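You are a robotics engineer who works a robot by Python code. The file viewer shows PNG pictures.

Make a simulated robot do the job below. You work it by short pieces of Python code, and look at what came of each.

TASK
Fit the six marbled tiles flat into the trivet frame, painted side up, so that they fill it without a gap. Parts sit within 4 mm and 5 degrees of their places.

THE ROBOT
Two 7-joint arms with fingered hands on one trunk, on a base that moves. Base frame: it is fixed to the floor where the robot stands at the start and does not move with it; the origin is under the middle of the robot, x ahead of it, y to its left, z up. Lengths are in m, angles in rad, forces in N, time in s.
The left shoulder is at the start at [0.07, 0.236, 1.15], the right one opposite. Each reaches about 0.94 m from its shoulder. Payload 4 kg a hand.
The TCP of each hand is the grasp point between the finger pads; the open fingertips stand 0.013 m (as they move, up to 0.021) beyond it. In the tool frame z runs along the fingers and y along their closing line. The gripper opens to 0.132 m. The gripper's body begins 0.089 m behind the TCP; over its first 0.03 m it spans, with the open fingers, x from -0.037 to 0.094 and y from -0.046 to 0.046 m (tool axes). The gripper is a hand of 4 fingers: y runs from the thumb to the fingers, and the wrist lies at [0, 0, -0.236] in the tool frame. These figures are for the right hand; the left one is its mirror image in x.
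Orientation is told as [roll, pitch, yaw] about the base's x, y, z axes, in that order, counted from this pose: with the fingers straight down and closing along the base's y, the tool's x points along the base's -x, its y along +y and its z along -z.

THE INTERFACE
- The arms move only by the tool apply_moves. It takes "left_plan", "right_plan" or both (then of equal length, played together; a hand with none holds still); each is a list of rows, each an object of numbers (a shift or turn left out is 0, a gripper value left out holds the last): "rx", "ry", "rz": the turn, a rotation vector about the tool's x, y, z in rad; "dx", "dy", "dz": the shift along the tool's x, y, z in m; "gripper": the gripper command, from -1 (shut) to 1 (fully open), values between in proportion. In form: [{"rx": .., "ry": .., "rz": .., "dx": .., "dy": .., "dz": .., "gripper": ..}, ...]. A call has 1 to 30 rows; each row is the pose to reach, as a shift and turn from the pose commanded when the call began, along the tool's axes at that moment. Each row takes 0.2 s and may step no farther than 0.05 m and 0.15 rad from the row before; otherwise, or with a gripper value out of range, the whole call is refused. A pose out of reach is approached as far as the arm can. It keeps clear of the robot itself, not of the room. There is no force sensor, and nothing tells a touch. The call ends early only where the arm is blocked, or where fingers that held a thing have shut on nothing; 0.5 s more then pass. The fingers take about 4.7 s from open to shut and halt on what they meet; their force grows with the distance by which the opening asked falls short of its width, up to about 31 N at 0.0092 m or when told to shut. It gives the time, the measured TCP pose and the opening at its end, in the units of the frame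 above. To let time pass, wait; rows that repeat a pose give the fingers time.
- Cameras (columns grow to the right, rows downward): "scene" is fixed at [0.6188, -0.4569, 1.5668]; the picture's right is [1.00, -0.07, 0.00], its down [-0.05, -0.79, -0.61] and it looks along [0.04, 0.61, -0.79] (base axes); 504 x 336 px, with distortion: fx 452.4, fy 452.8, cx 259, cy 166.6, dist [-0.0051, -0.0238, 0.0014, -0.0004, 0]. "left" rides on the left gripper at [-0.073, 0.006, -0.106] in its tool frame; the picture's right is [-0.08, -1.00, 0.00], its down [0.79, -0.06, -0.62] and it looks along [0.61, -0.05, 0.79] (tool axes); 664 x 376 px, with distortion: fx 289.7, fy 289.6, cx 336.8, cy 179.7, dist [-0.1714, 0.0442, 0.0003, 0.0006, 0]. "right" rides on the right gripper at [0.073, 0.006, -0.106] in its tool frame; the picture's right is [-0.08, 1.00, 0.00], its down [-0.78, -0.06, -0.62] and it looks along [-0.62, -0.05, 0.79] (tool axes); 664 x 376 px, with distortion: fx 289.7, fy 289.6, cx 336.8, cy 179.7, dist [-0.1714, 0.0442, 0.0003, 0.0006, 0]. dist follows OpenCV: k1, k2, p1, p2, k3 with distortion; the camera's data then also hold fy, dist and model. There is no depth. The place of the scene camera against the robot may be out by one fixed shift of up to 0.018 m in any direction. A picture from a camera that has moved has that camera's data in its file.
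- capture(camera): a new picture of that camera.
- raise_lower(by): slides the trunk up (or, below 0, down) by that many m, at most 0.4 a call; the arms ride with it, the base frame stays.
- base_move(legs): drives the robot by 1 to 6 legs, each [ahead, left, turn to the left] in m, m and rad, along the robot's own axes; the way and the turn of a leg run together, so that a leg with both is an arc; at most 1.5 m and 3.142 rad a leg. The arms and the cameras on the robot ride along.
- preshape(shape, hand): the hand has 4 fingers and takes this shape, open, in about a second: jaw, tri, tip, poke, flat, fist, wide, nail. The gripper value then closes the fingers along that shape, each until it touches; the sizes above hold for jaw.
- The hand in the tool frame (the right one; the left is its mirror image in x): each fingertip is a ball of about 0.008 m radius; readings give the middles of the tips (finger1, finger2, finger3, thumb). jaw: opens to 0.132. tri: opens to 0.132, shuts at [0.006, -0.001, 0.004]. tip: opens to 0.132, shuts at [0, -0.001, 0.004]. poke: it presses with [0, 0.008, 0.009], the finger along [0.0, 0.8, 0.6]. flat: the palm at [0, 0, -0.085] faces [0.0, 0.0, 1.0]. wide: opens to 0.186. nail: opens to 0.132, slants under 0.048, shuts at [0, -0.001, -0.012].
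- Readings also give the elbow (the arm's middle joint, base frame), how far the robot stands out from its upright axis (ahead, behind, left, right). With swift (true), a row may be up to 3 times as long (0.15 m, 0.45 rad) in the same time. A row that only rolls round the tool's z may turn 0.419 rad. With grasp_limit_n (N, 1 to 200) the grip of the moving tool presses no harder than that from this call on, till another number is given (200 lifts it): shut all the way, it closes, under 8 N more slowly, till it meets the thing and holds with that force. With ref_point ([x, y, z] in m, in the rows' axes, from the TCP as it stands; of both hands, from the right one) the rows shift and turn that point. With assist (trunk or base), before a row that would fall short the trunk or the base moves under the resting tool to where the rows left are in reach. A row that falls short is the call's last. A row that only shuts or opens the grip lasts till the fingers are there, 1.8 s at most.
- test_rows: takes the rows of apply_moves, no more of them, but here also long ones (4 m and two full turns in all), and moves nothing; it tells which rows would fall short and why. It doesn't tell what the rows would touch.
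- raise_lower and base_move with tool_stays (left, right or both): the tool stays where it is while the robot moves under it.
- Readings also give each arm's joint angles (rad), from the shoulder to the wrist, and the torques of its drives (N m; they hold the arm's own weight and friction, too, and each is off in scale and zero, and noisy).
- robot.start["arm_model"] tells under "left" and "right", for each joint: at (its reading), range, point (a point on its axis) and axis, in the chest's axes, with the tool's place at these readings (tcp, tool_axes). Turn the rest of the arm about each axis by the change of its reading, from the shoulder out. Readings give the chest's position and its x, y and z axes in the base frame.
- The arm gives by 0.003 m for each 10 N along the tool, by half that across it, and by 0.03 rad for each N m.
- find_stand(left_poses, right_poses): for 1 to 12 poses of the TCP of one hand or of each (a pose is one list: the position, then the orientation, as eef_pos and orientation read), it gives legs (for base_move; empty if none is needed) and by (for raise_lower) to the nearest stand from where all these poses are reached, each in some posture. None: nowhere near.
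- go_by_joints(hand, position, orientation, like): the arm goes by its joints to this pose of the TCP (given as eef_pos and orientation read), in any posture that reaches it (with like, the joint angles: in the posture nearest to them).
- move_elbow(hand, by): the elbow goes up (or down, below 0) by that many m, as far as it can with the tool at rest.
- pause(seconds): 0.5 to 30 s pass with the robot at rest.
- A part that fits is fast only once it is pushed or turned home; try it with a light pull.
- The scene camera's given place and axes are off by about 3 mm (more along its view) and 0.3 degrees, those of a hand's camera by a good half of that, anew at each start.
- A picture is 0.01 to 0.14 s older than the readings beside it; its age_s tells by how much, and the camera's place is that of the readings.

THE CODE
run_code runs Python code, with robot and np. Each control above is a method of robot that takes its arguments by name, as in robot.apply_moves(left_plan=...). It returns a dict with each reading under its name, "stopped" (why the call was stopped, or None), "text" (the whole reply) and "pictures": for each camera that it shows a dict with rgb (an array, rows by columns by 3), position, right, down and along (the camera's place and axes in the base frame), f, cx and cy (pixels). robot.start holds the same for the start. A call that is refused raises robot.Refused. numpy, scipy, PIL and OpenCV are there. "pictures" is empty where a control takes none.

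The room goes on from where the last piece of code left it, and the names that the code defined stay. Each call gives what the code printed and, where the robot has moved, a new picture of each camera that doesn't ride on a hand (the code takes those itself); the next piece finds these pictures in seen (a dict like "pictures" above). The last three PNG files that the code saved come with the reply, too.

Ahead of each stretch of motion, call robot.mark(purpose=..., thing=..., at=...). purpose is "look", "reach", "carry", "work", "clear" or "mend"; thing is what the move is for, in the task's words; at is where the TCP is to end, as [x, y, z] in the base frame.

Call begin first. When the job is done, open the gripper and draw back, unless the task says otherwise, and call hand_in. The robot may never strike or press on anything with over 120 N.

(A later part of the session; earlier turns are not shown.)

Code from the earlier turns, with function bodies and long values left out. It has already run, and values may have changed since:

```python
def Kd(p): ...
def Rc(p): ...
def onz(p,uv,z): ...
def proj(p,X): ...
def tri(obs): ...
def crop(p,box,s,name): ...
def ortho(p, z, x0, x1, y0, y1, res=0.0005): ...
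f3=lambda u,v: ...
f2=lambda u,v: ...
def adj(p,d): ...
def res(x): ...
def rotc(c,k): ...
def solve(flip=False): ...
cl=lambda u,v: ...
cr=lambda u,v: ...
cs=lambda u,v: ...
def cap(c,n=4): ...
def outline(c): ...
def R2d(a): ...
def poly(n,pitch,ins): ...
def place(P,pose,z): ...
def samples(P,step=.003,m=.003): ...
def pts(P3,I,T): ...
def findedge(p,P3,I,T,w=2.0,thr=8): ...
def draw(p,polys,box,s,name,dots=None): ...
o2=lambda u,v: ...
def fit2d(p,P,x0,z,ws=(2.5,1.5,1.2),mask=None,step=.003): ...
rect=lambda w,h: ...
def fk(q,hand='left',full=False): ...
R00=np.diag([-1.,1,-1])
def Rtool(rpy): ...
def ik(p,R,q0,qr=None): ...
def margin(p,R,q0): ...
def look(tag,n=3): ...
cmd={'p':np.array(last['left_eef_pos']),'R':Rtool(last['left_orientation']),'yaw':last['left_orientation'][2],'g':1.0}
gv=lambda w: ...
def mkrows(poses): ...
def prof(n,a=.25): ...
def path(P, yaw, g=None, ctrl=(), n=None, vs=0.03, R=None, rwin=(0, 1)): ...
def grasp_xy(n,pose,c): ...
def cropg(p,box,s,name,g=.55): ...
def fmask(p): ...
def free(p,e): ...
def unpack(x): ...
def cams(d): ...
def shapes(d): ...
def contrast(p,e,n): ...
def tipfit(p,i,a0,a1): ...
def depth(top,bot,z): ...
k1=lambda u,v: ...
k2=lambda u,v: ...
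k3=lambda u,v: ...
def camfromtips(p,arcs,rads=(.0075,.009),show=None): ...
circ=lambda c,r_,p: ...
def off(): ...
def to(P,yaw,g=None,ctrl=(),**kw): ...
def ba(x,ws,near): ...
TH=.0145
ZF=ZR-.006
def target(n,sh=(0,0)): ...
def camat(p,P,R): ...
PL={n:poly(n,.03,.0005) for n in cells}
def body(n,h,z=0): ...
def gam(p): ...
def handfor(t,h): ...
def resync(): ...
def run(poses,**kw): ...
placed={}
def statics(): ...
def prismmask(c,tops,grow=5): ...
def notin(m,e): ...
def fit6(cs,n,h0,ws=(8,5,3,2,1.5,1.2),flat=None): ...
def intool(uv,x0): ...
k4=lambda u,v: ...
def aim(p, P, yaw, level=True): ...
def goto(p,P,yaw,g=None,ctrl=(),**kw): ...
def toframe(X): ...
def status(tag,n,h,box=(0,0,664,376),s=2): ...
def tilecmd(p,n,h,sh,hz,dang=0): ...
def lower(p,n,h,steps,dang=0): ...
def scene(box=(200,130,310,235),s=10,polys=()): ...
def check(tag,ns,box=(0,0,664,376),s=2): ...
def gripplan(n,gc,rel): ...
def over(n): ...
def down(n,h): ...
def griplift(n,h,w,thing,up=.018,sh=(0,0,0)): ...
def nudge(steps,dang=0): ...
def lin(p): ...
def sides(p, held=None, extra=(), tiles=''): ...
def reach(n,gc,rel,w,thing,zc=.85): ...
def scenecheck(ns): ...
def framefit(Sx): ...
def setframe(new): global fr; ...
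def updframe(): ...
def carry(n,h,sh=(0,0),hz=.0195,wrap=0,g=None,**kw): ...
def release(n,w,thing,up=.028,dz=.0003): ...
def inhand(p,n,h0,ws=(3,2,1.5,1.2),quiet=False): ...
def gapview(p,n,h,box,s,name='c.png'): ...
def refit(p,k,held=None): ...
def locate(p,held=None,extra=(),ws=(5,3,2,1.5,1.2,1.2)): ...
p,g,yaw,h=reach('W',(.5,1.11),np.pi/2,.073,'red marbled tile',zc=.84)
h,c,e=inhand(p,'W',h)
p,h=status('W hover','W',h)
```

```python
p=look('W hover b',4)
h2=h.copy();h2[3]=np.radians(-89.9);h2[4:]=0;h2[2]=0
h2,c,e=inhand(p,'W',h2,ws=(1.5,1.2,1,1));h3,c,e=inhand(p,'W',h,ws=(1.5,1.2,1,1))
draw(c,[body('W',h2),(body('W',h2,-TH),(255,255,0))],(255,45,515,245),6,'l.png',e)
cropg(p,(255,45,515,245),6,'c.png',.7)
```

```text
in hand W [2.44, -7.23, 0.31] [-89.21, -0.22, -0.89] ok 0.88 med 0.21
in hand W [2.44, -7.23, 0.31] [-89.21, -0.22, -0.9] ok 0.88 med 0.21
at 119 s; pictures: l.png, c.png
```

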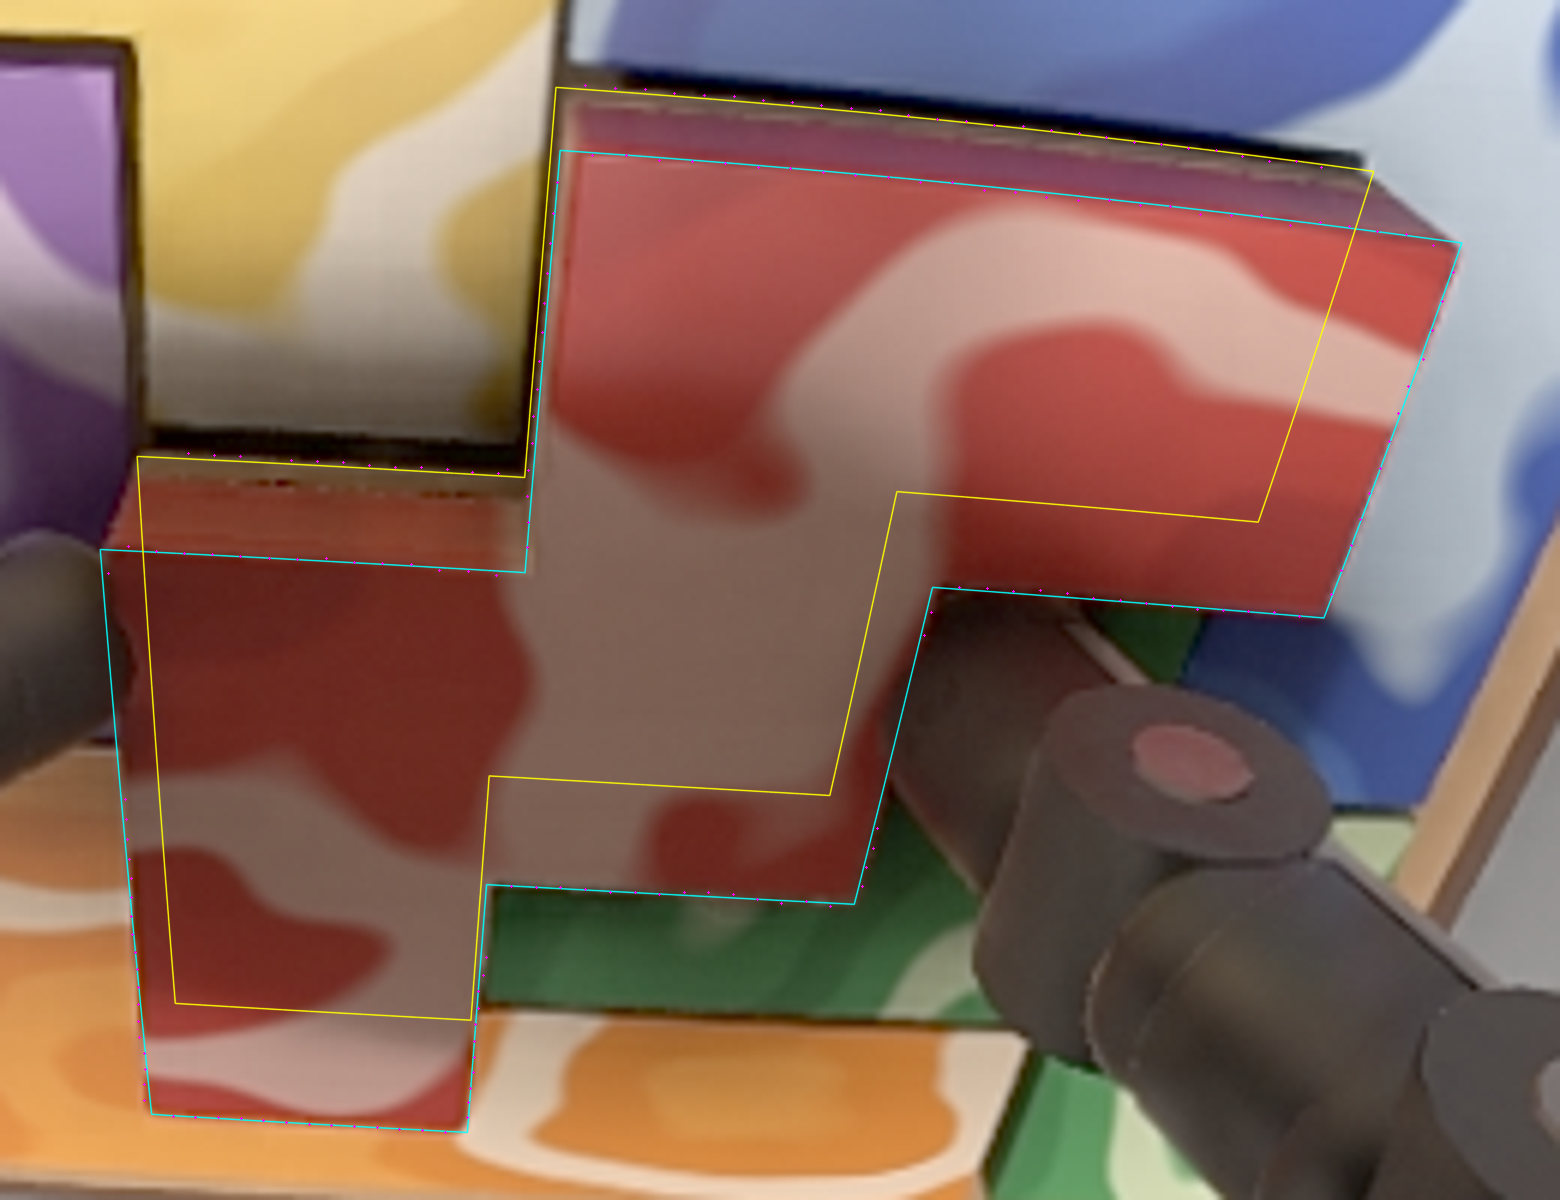

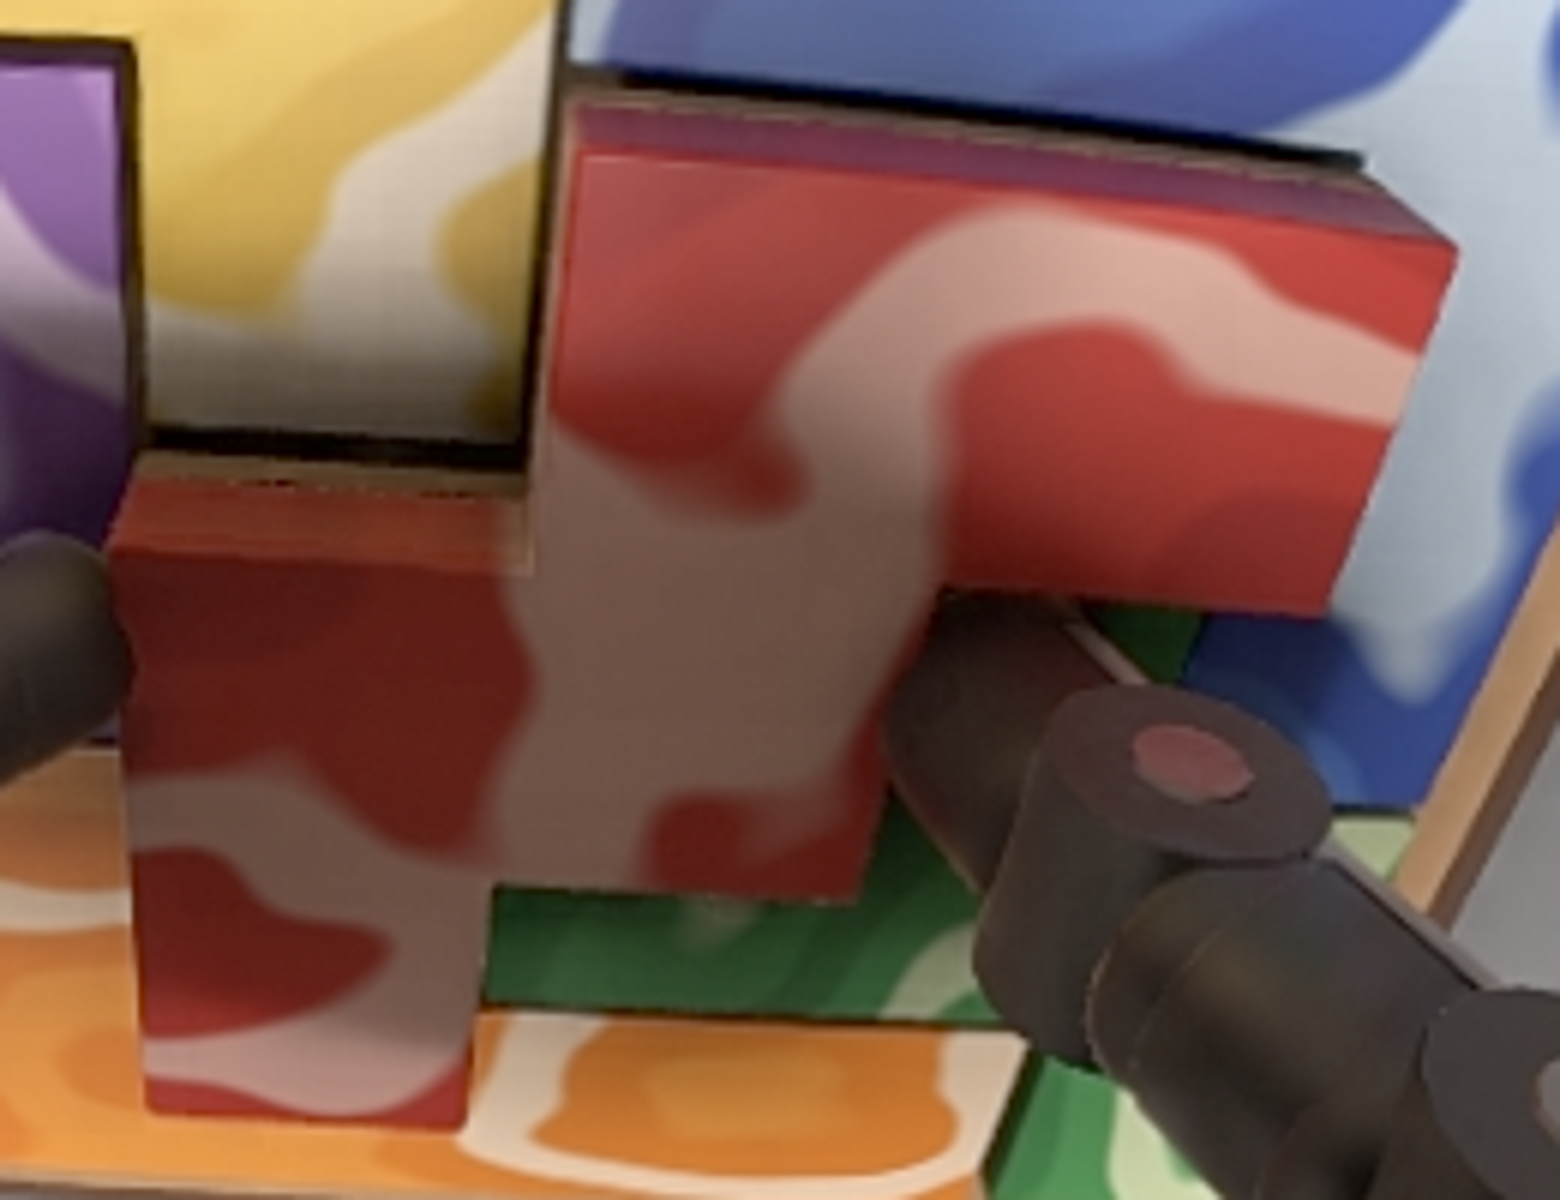

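```python
print(PL['W'].round(4))
_samples=samples
skipW=[i for i in range(10) if abs(PL['W'][i][0]+.0085)<1e-4 and abs(PL['W'][(i+1)%10][0]+.0085)<1e-4];print(skipW)
def samples(P,step=.003,m=.003):
    I,T=_samples(P,step,m)
    if P is PL['W']: k=~np.isin(I,skipW);return I[k],T[k]
    return I,T
p,h=status('W hover c','W',h)
h[4:]*=.6
r=run(lower(p,'W',h,[(.4,0,17.3),(.1,0,15.8)]));p,h=status('W hover2','W',h,(255,45,515,245),6)
cropg(p,(255,45,515,245),6,'c.png',.7)
```

```text
[[-0.0385 -0.0505]
 [-0.0095 -0.0505]
 [-0.0095 -0.0205]
 [ 0.0205 -0.0205]
 [ 0.0205  0.0095]
 [ 0.0505  0.0095]
 [ 0.0505  0.0385]
 [-0.0085  0.0385]
 [-0.0085  0.0085]
 [-0.0385  0.0085]]
[7]
in hand W [2.4, -7.85, 0.12] [-90.05, -0.29, 0.56] ok 0.88 med 0.18
locate [ 0.8  0.5 -0.4  0.6 -0.3 -0.7] 320 0.24
true-cmd [2.  0.6 0.3] [0.02 0.1  0.01]
tile off its place (frame axes) mm [1.17 0.09] deg -0.14 underside over floor [18.9 18.6 18.7 18.4 18.5 18.2 18.3 18.9 18.8 19.1]
stopped None t 120.1 pos [0.6542, 0.1328, 0.8067] err mm [ 1.   0.4 -0.4] rpy [0.0, 0.002, 0.129] yaw cmd 0.131 w 0.0542
   q [1.691, 1.161, -2.122, 2.14, -1.166, -0.192, -1.597] tips [0.0004, 0.0362, 0.0044] [0.0003, -0.037, 0.0033] chest [0.1587, 0.0187, 1.2328] tq [12.82, -2.14, 7.89, -0.64, -0.03, -0.01, 0.02]
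   idle [-0.0231, 0.0781, 0.0026] [0.0225, 0.079, 0.003]
in hand W [2.45, -7.93, 0.2] [-90.2, -0.34, 0.86] ok 0.89 med 0.16
locate [-0.3 -0.2  0.6  0.9 -0.2 -0.3] 327 0.24
true-cmd [0.7 0.2 0.1] [ 0.41  0.07 -0.11]
tile off its place (frame axes) mm [-1.22 -0.04] deg -0.27 underside over floor [16.1 15.6 15.7 15.2 15.4 14.9 15.  16.  15.8 16.3]
at 120 s; pictures: scene, l.png, c.png
```

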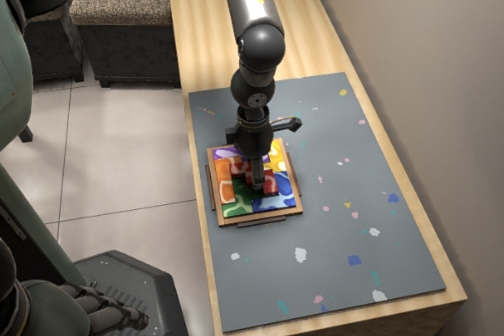

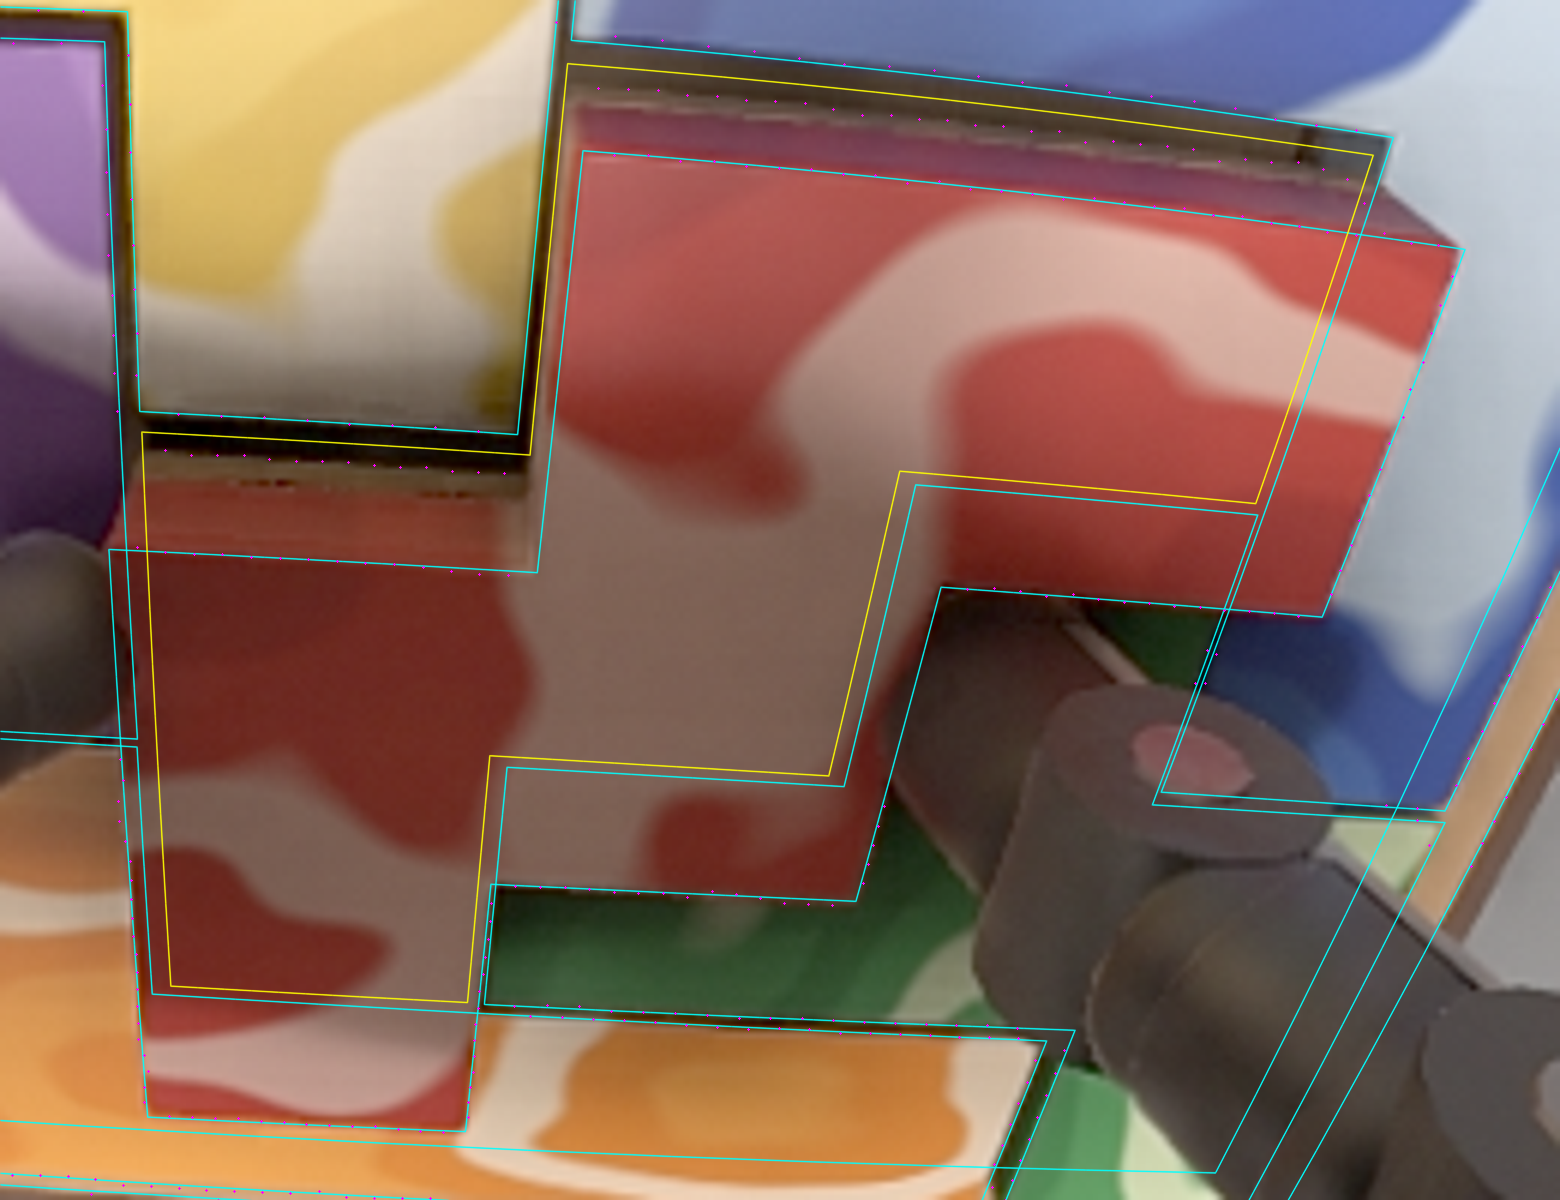

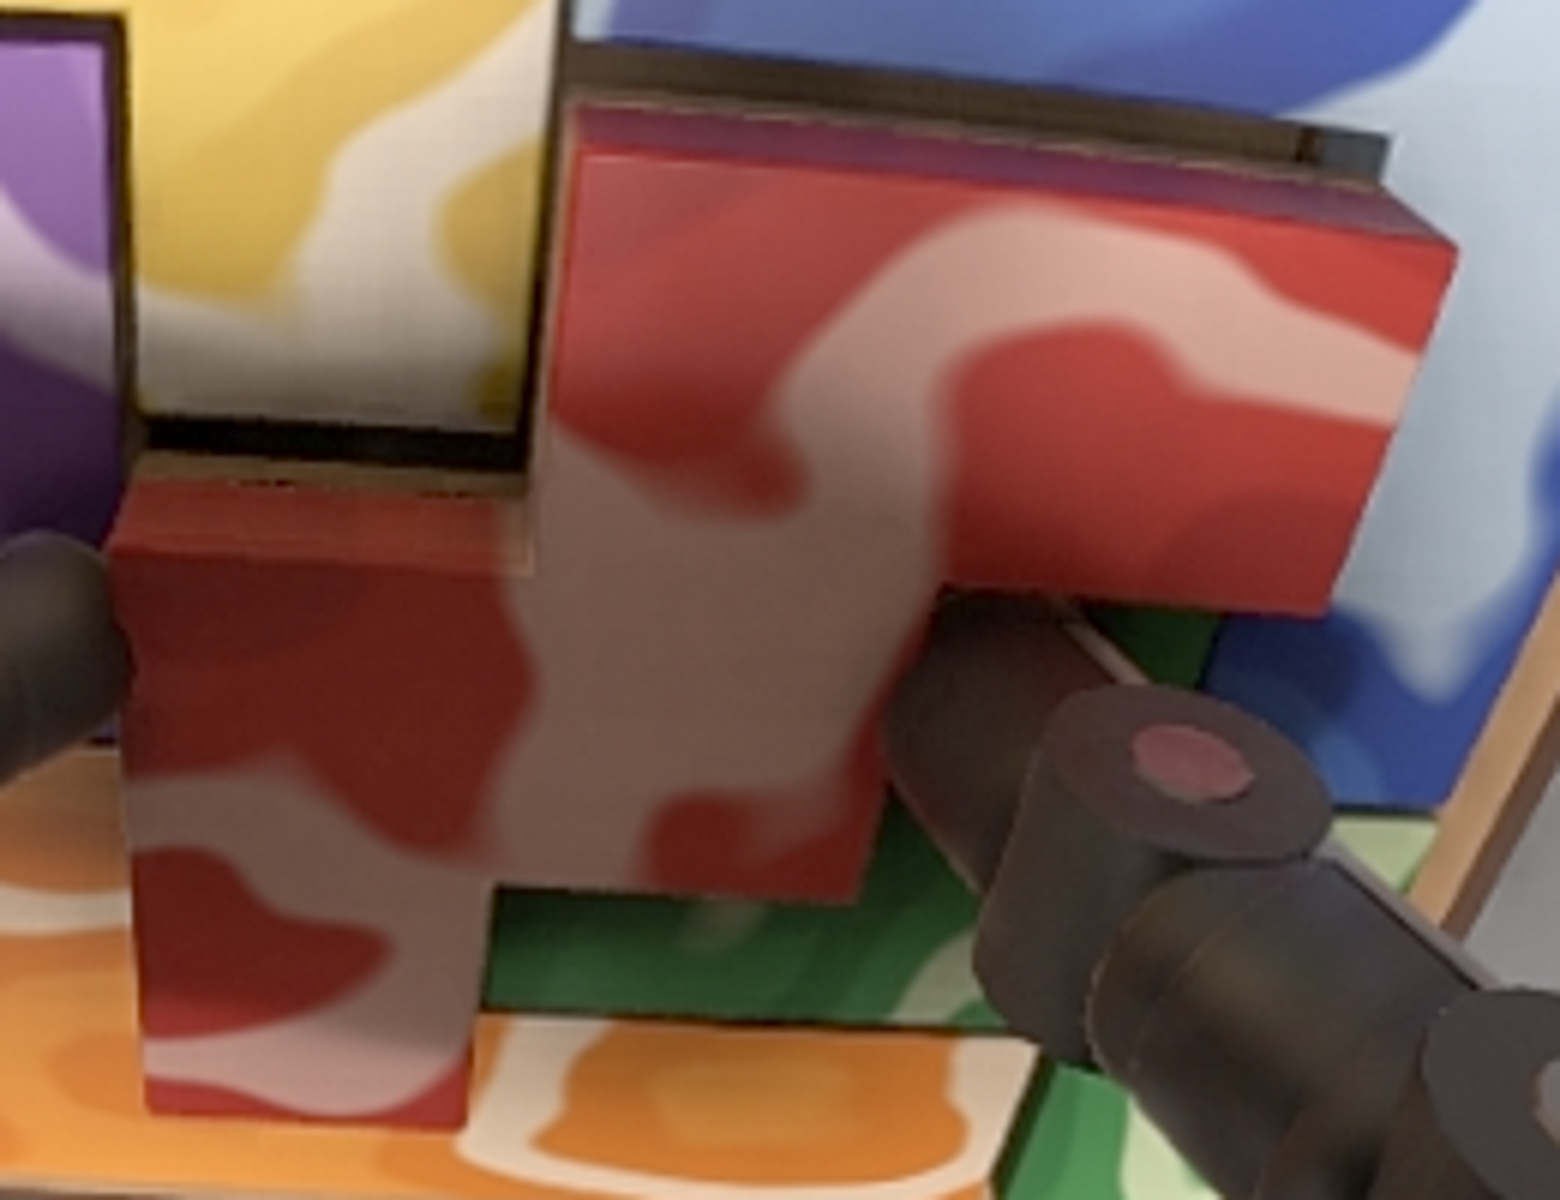

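```python
r=run(nudge([(1.4,0,0),(1.4,0,0),(1.4,0,-1.2)],dang=.12));p,h=status('W hover3','W',h,(255,45,515,245),6)
cropg(p,(255,45,515,245),6,'c.png',.7)
```

```text
stopped None t 121.0 pos [0.6559, 0.1334, 0.805] err mm [ 1.3  0.8 -0.9] rpy [0.0, 0.002, 0.129] yaw cmd 0.133 w 0.0542
   q [1.691, 1.161, -2.122, 2.136, -1.166, -0.19, -1.602] tips [0.0004, 0.0362, 0.0044] [0.0003, -0.037, 0.0033] chest [0.1587, 0.0185, 1.2328] tq [12.56, -2.01, 7.96, -0.38, -0.01, -0.05, -0.01]
   idle [-0.0231, 0.0781, 0.0026] [0.0225, 0.079, 0.003]
in hand W [2.44, -7.91, 0.2] [-90.16, -0.38, 0.8] ok 0.88 med 0.16
locate [ 0.9 -0.7  2.1  1.6 -1.9  1.6] 279 0.22
true-cmd [2.2 0.2 1.2] [ 0.45 -0.03 -0.12]
tile off its place (frame axes) mm [ 1.75 -0.29] deg -0.12 underside over floor [15.8 15.3 15.5 15.1 15.3 14.8 15.  15.9 15.7 16.2]
at 121 s; pictures: scene, l.png, c.png
```

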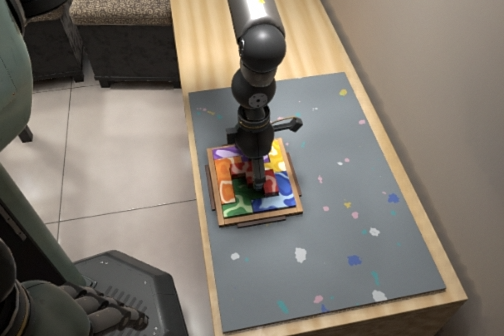

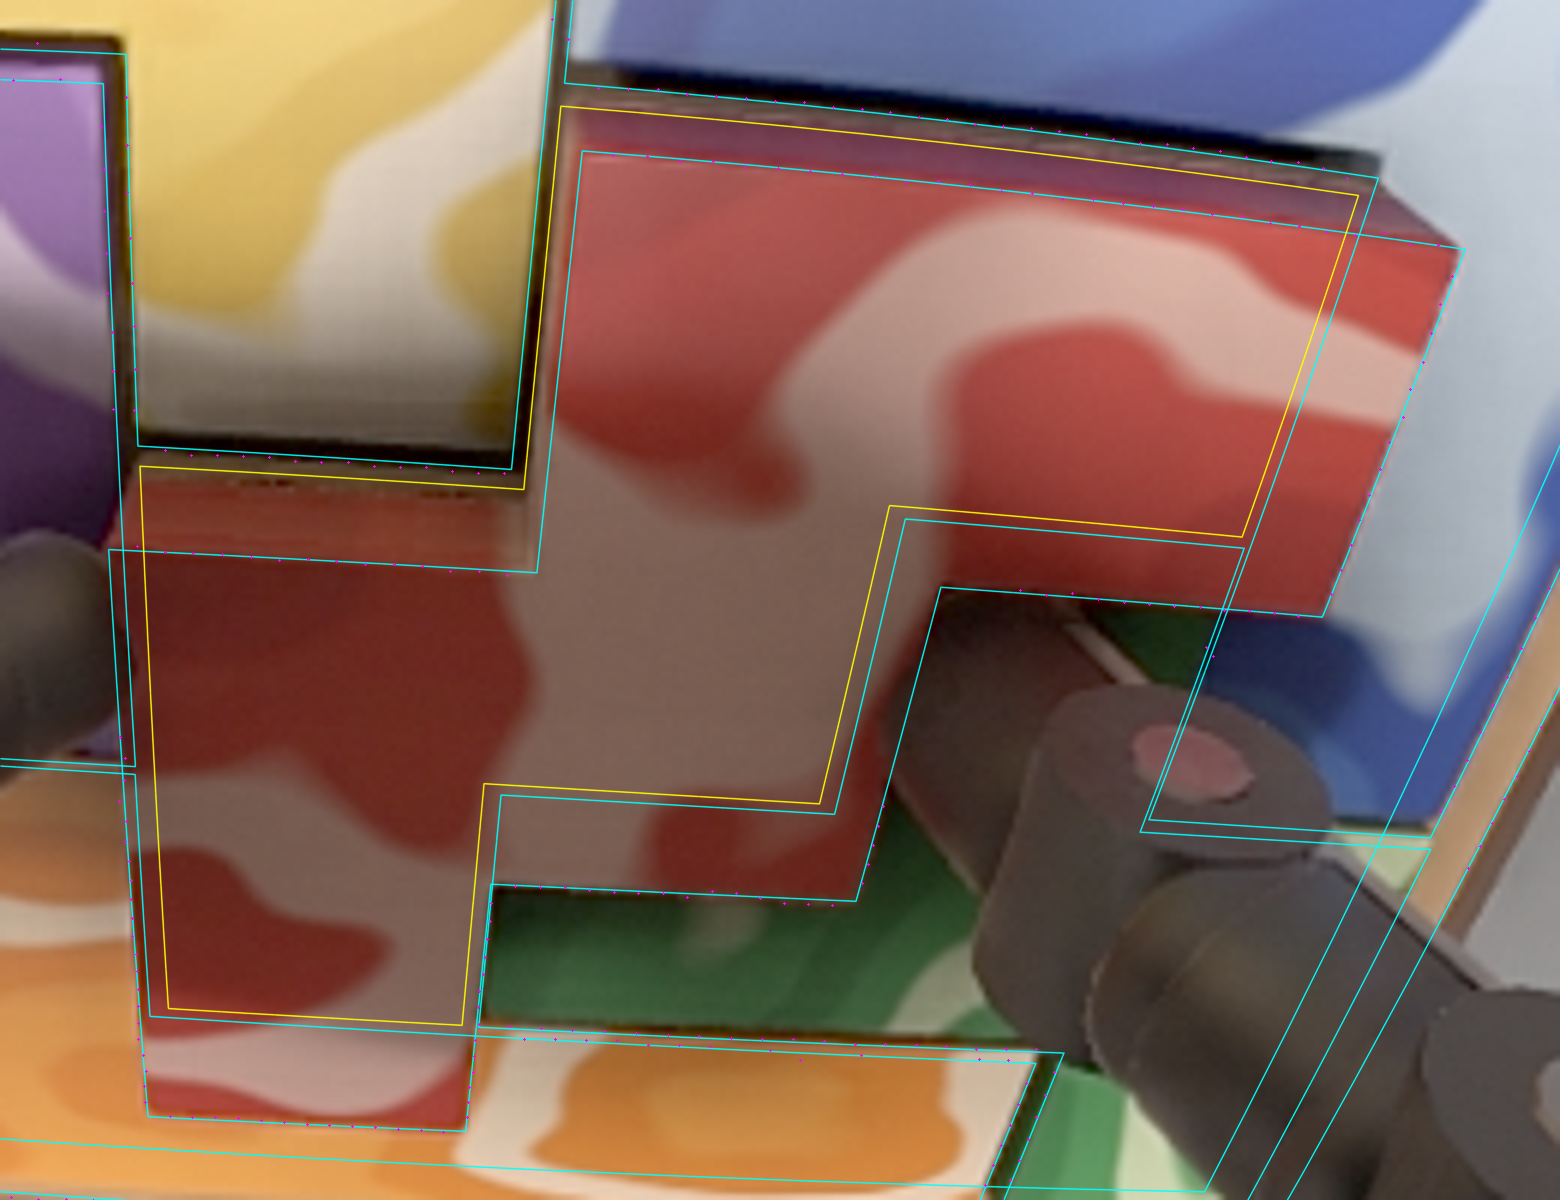

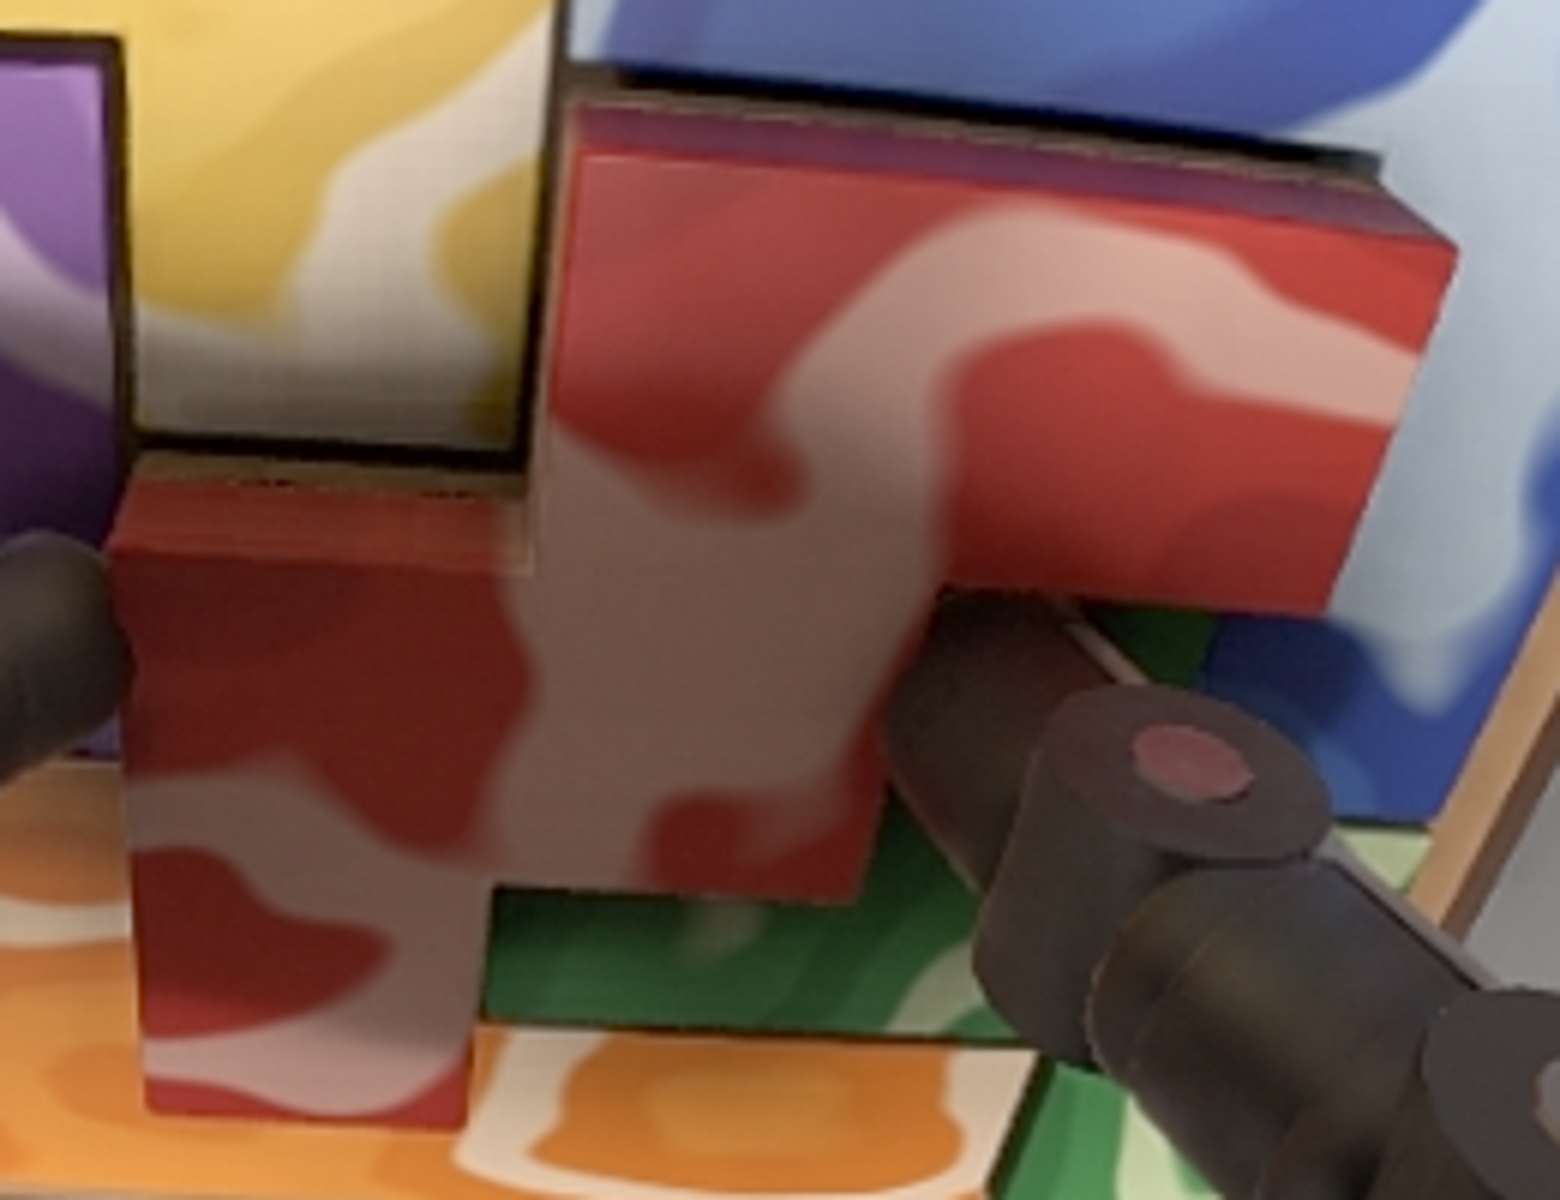

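```python
r=run(nudge([(0,.1,-1.2),(0,.1,-2.5)]))
p=look('W in',3);h,c,e=inhand(p,'W',h)
p['tcp']=cmd['p']+np.array([.0007,.0002,.0003])-[.0012,0,-.0003];P,R,c,e=locate(p,('W',h),ws=(2,1.5,1.2,1.2))
print(((P-cmd['p'])*1000).round(1),(toframe(P+body('W',h,-TH)@(R@R00).T)-toframe(place(PL['W'],target('W'),ZF))).round(4)*1000)
cropg(p,(255,45,515,245),6,'c.png',.7)
```

```text
stopped None t 121.7 pos [0.6544, 0.1328, 0.8038] err mm [-0.2  0.1  0.4] rpy [0.0, 0.002, 0.128] yaw cmd 0.133 w 0.0542
   q [1.682, 1.157, -2.124, 2.131, -1.159, -0.194, -1.604] tips [0.0004, 0.0362, 0.0044] [0.0003, -0.037, 0.0033] chest [0.1588, 0.0184, 1.2328] tq [12.41, -0.85, 7.46, -0.63, 0.03, -0.08, 0.04]
   idle [-0.0231, 0.0781, 0.0026] [0.0225, 0.079, 0.003]
in hand W [2.48, -7.73, 0.28] [-89.95, -0.3, 0.44] ok 0.88 med 0.13
locate [ 1.2 -0.8  0.   1.3  1.1 -0.4] 300 0.23
[ 0.7 -0.6  0.6] [[ 0.2 -0.6 12.8]
 [ 0.2 -0.6 12.5]
 [ 0.2 -0.7 12.6]
 [ 0.1 -0.7 12.3]
 [ 0.1 -0.7 12.4]
 [ 0.1 -0.7 12.1]
 [ 0.1 -0.7 12.2]
 [ 0.2 -0.7 12.7]
 [ 0.2 -0.7 12.6]
 [ 0.2 -0.7 12.9]]
at 122 s; pictures: scene, c.png
```

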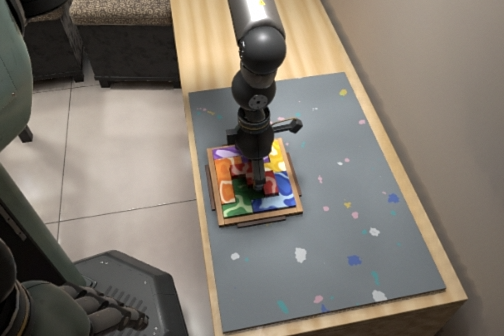

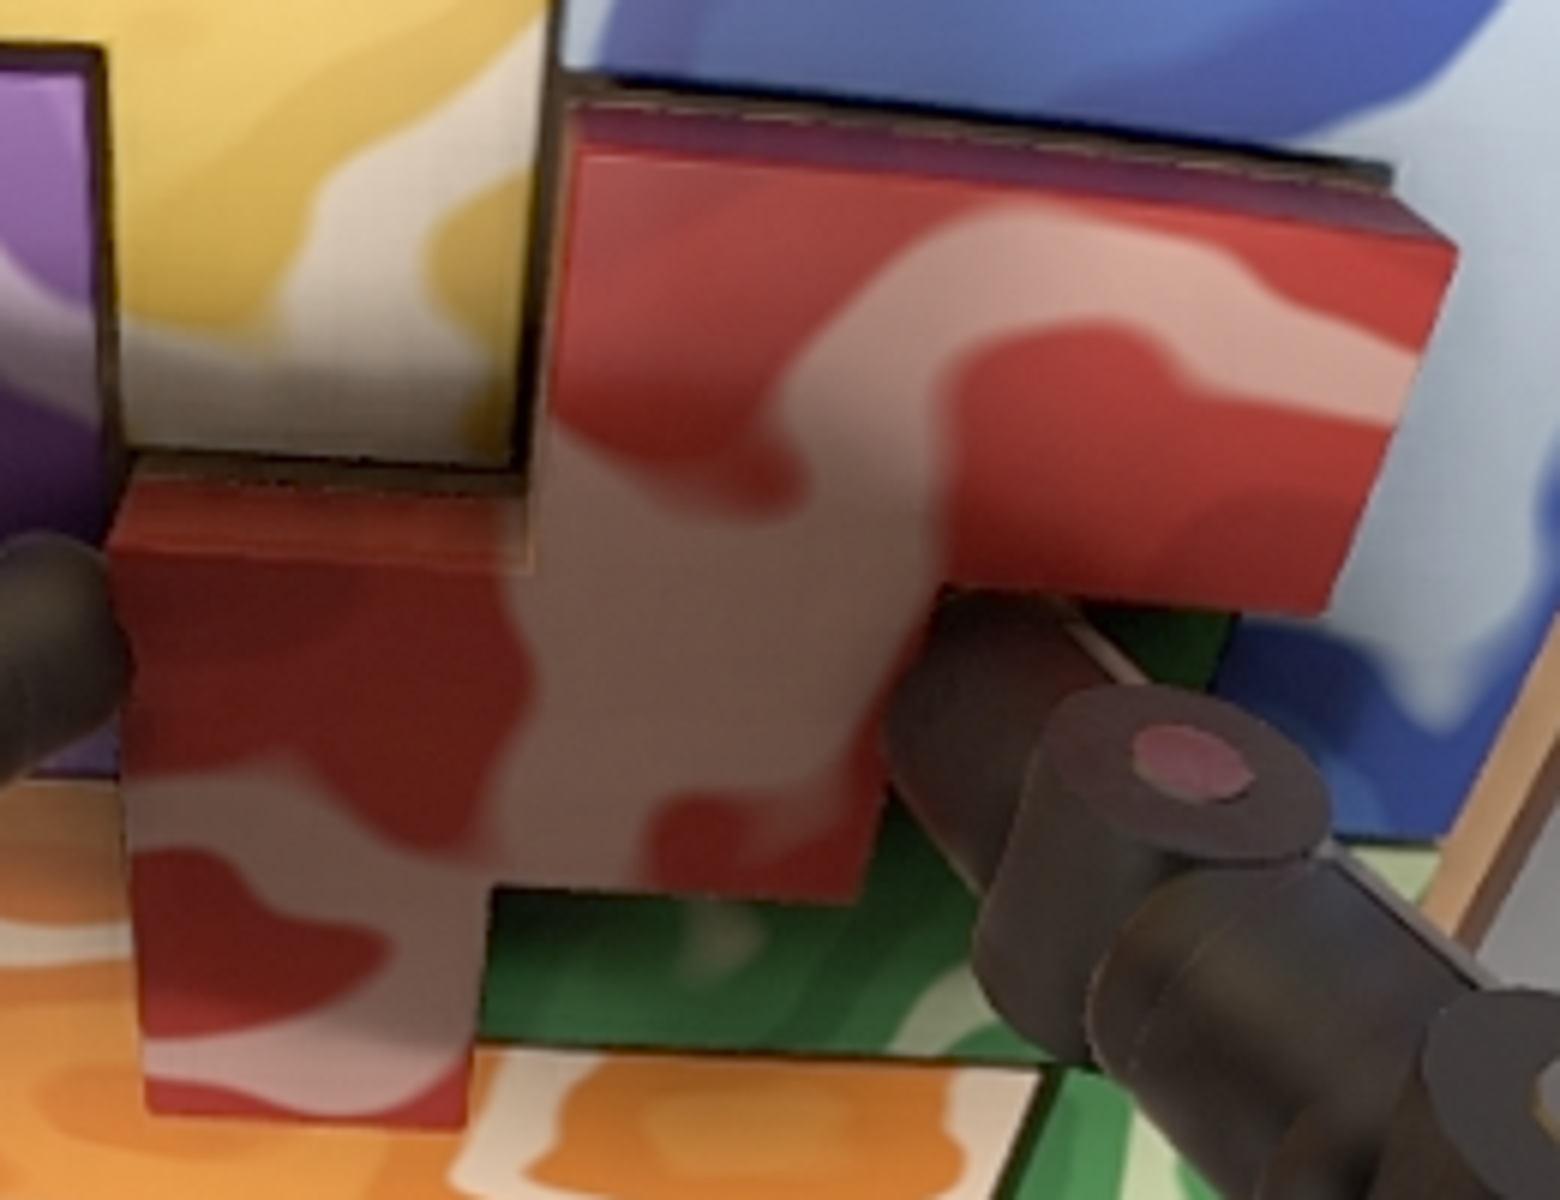

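```python
a,=nudge([(0,.4,-.7)])
robot.mark(purpose='clear',thing='red marbled tile',at=[*map(float,cmd['p']+[0,0,.05])])
r=run([a,(a[0],a[1],gv(.060)),(a[0],a[1],gv(.068))])
p=look('W free',3);cropg(p,(120,0,600,300),3,'c.png',.7)
```

```text
stopped None t 123.6 pos [0.6544, 0.1331, 0.8035] err mm [-0.2  0.   0.8] rpy [-0.001, 0.002, 0.128] yaw cmd 0.133 w 0.0682
   q [1.682, 1.159, -2.124, 2.129, -1.157, -0.195, -1.606] tips [0.0001, 0.0418, 0.005] [0.0002, -0.0447, 0.0043] chest [0.1587, 0.0185, 1.2328] tq [12.9, -0.91, 7.64, -0.26, -0.13, 0.02, 0.08]
   idle [-0.0236, 0.0994, -0.0084] [0.0232, 0.0985, -0.008]
at 124 s; pictures: scene, c.png
```

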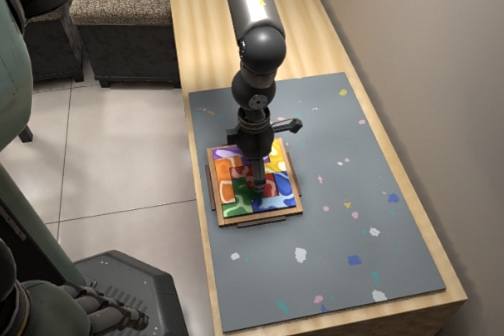

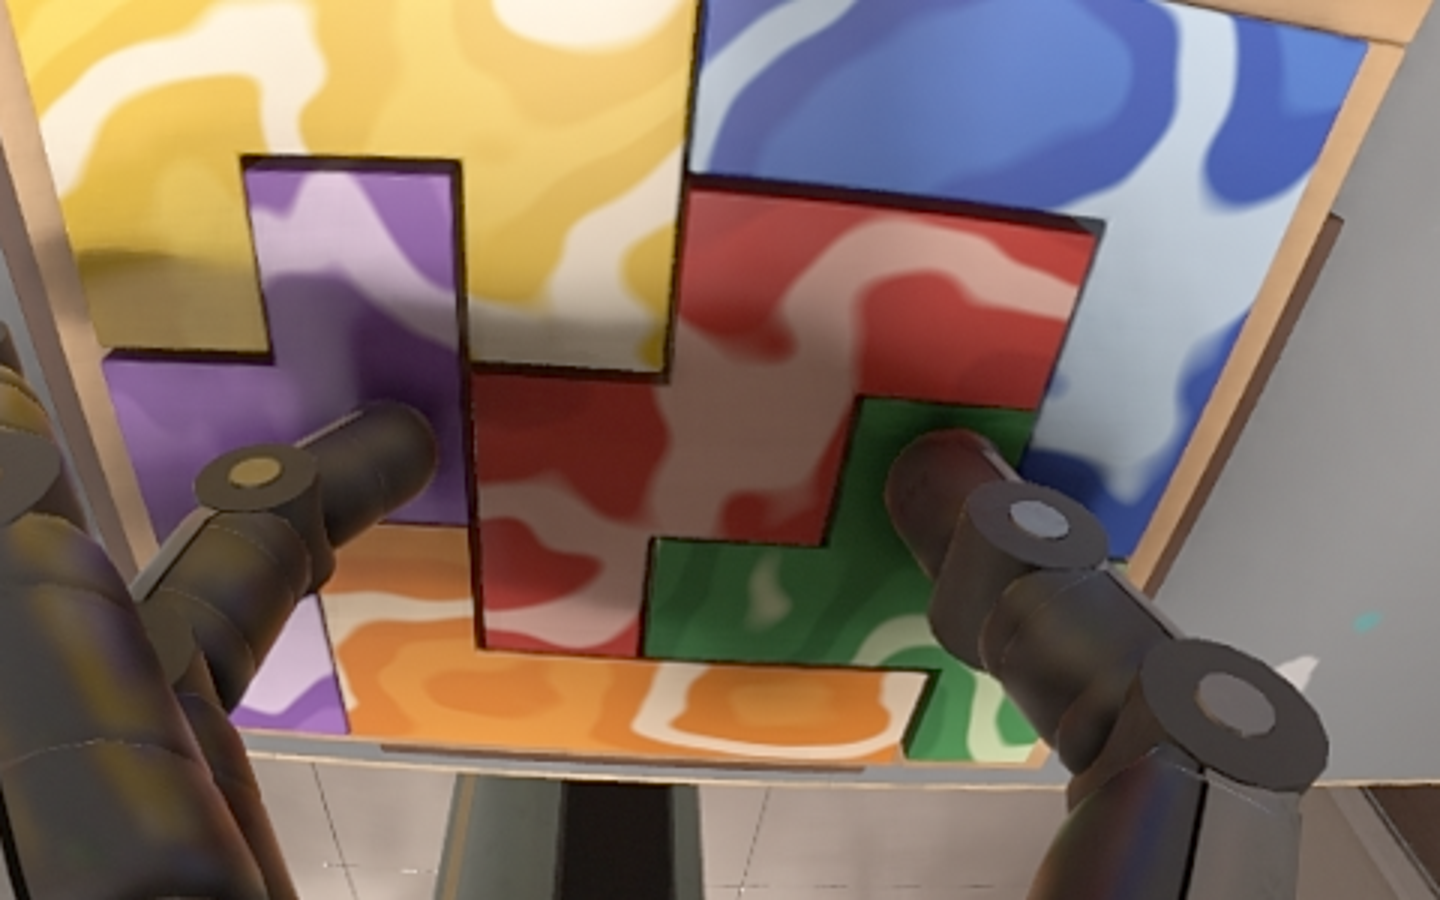

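```python
end=np.array([.73,.19,.97])
robot.mark(purpose='clear',thing='trivet frame with the six tiles',at=end.tolist())
ps=path(end,cmd['yaw'],ctrl=[cmd['p']+[0,0,.1]],n=12);ps=[(a,b,None if i<2 else 1.0) for i,(a,b,_) in enumerate(ps)]
r=run(ps)
updframe();placed['W']=target('W',(-.0003,-.0002))
p=check('end','FVUNLW',(250,40,500,220),6)
Sx=scene()
```

```text
stopped None t 126.6 pos [0.7331, 0.19, 0.9691] err mm [ 3.1  0.  -0.9] rpy [-0.001, 0.003, 0.128] yaw cmd 0.133 w 0.1321
   q [2.332, 1.253, -2.318, 2.014, -1.464, 0.192, -1.836] tips [0.0004, 0.0743, 0.006] [0.0002, -0.0762, 0.0031] chest [0.1578, 0.018, 1.2324] tq [11.24, -9.18, 8.75, -2.21, -0.19, -0.11, 0.21]
   idle [-0.0227, 0.1025, -0.0118] [0.0228, 0.1016, -0.0129]
frame moved [ 1.04 -0.53] -0.21
locate [-0.2 -0.7  1.2 -0.3 -1.1  1.2] 774 0.17
true-cmd [ 2.9 -0.7  0.3] [-0.1  0.1 -0.2]
fit6 F [0.6342 0.0832 0.8019] [187.2   -2.03   2.37] [np.float64(1.0)] 0.22
  6dof F [6.26 3.3 ] -0.2 top over floor 24.6
  flat F [4.84 1.42] -0.64 0.51 0.5
fit6 V [0.7012 0.0826 0.7923] [96.69  1.71  0.82] [np.float64(1.0)] 0.16
  6dof V [0.68 0.03] -0.7 top over floor 15.0
  flat V [ 0.71 -0.01] -0.08 1.0 0.36
fit6 U [0.6937 0.1844 0.7904] [187.25   0.46   0.29] [np.float64(1.0)] 0.12
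  6dof U [0.32 0.  ] -0.14 top over floor 13.1
  flat U [0.78 0.02] -0.07 1.0 0.27
fit6 N [0.6323 0.1955 0.7943] [ 7.64 -0.89 -1.99] [np.float64(1.0)] 0.2
  6dof N [0.88 0.84] 0.25 top over floor 17.0
  flat N [1.68 0.8 ] -0.15 0.92 0.4
fit6 L [0.5966 0.1367 0.7922] [ 2.7706e+02 -9.6000e-01  1.9000e-01] [np.float64(0.99)] 0.17
  6dof L [-0.11  1.14] -0.33 top over floor 14.9
  flat L [-0.36  1.01] -0.29 1.0 0.39
fit6 W [0.6587 0.1249 0.7914] [275.43   5.02  -2.16] [np.float64(1.0)] 0.27
  6dof W [-0.01 -0.55] -1.97 top over floor 14.1
  flat W [-0.55 -0.26] -0.42 1.0 0.38
at 127 s; pictures: scene, l.png, s.png
```

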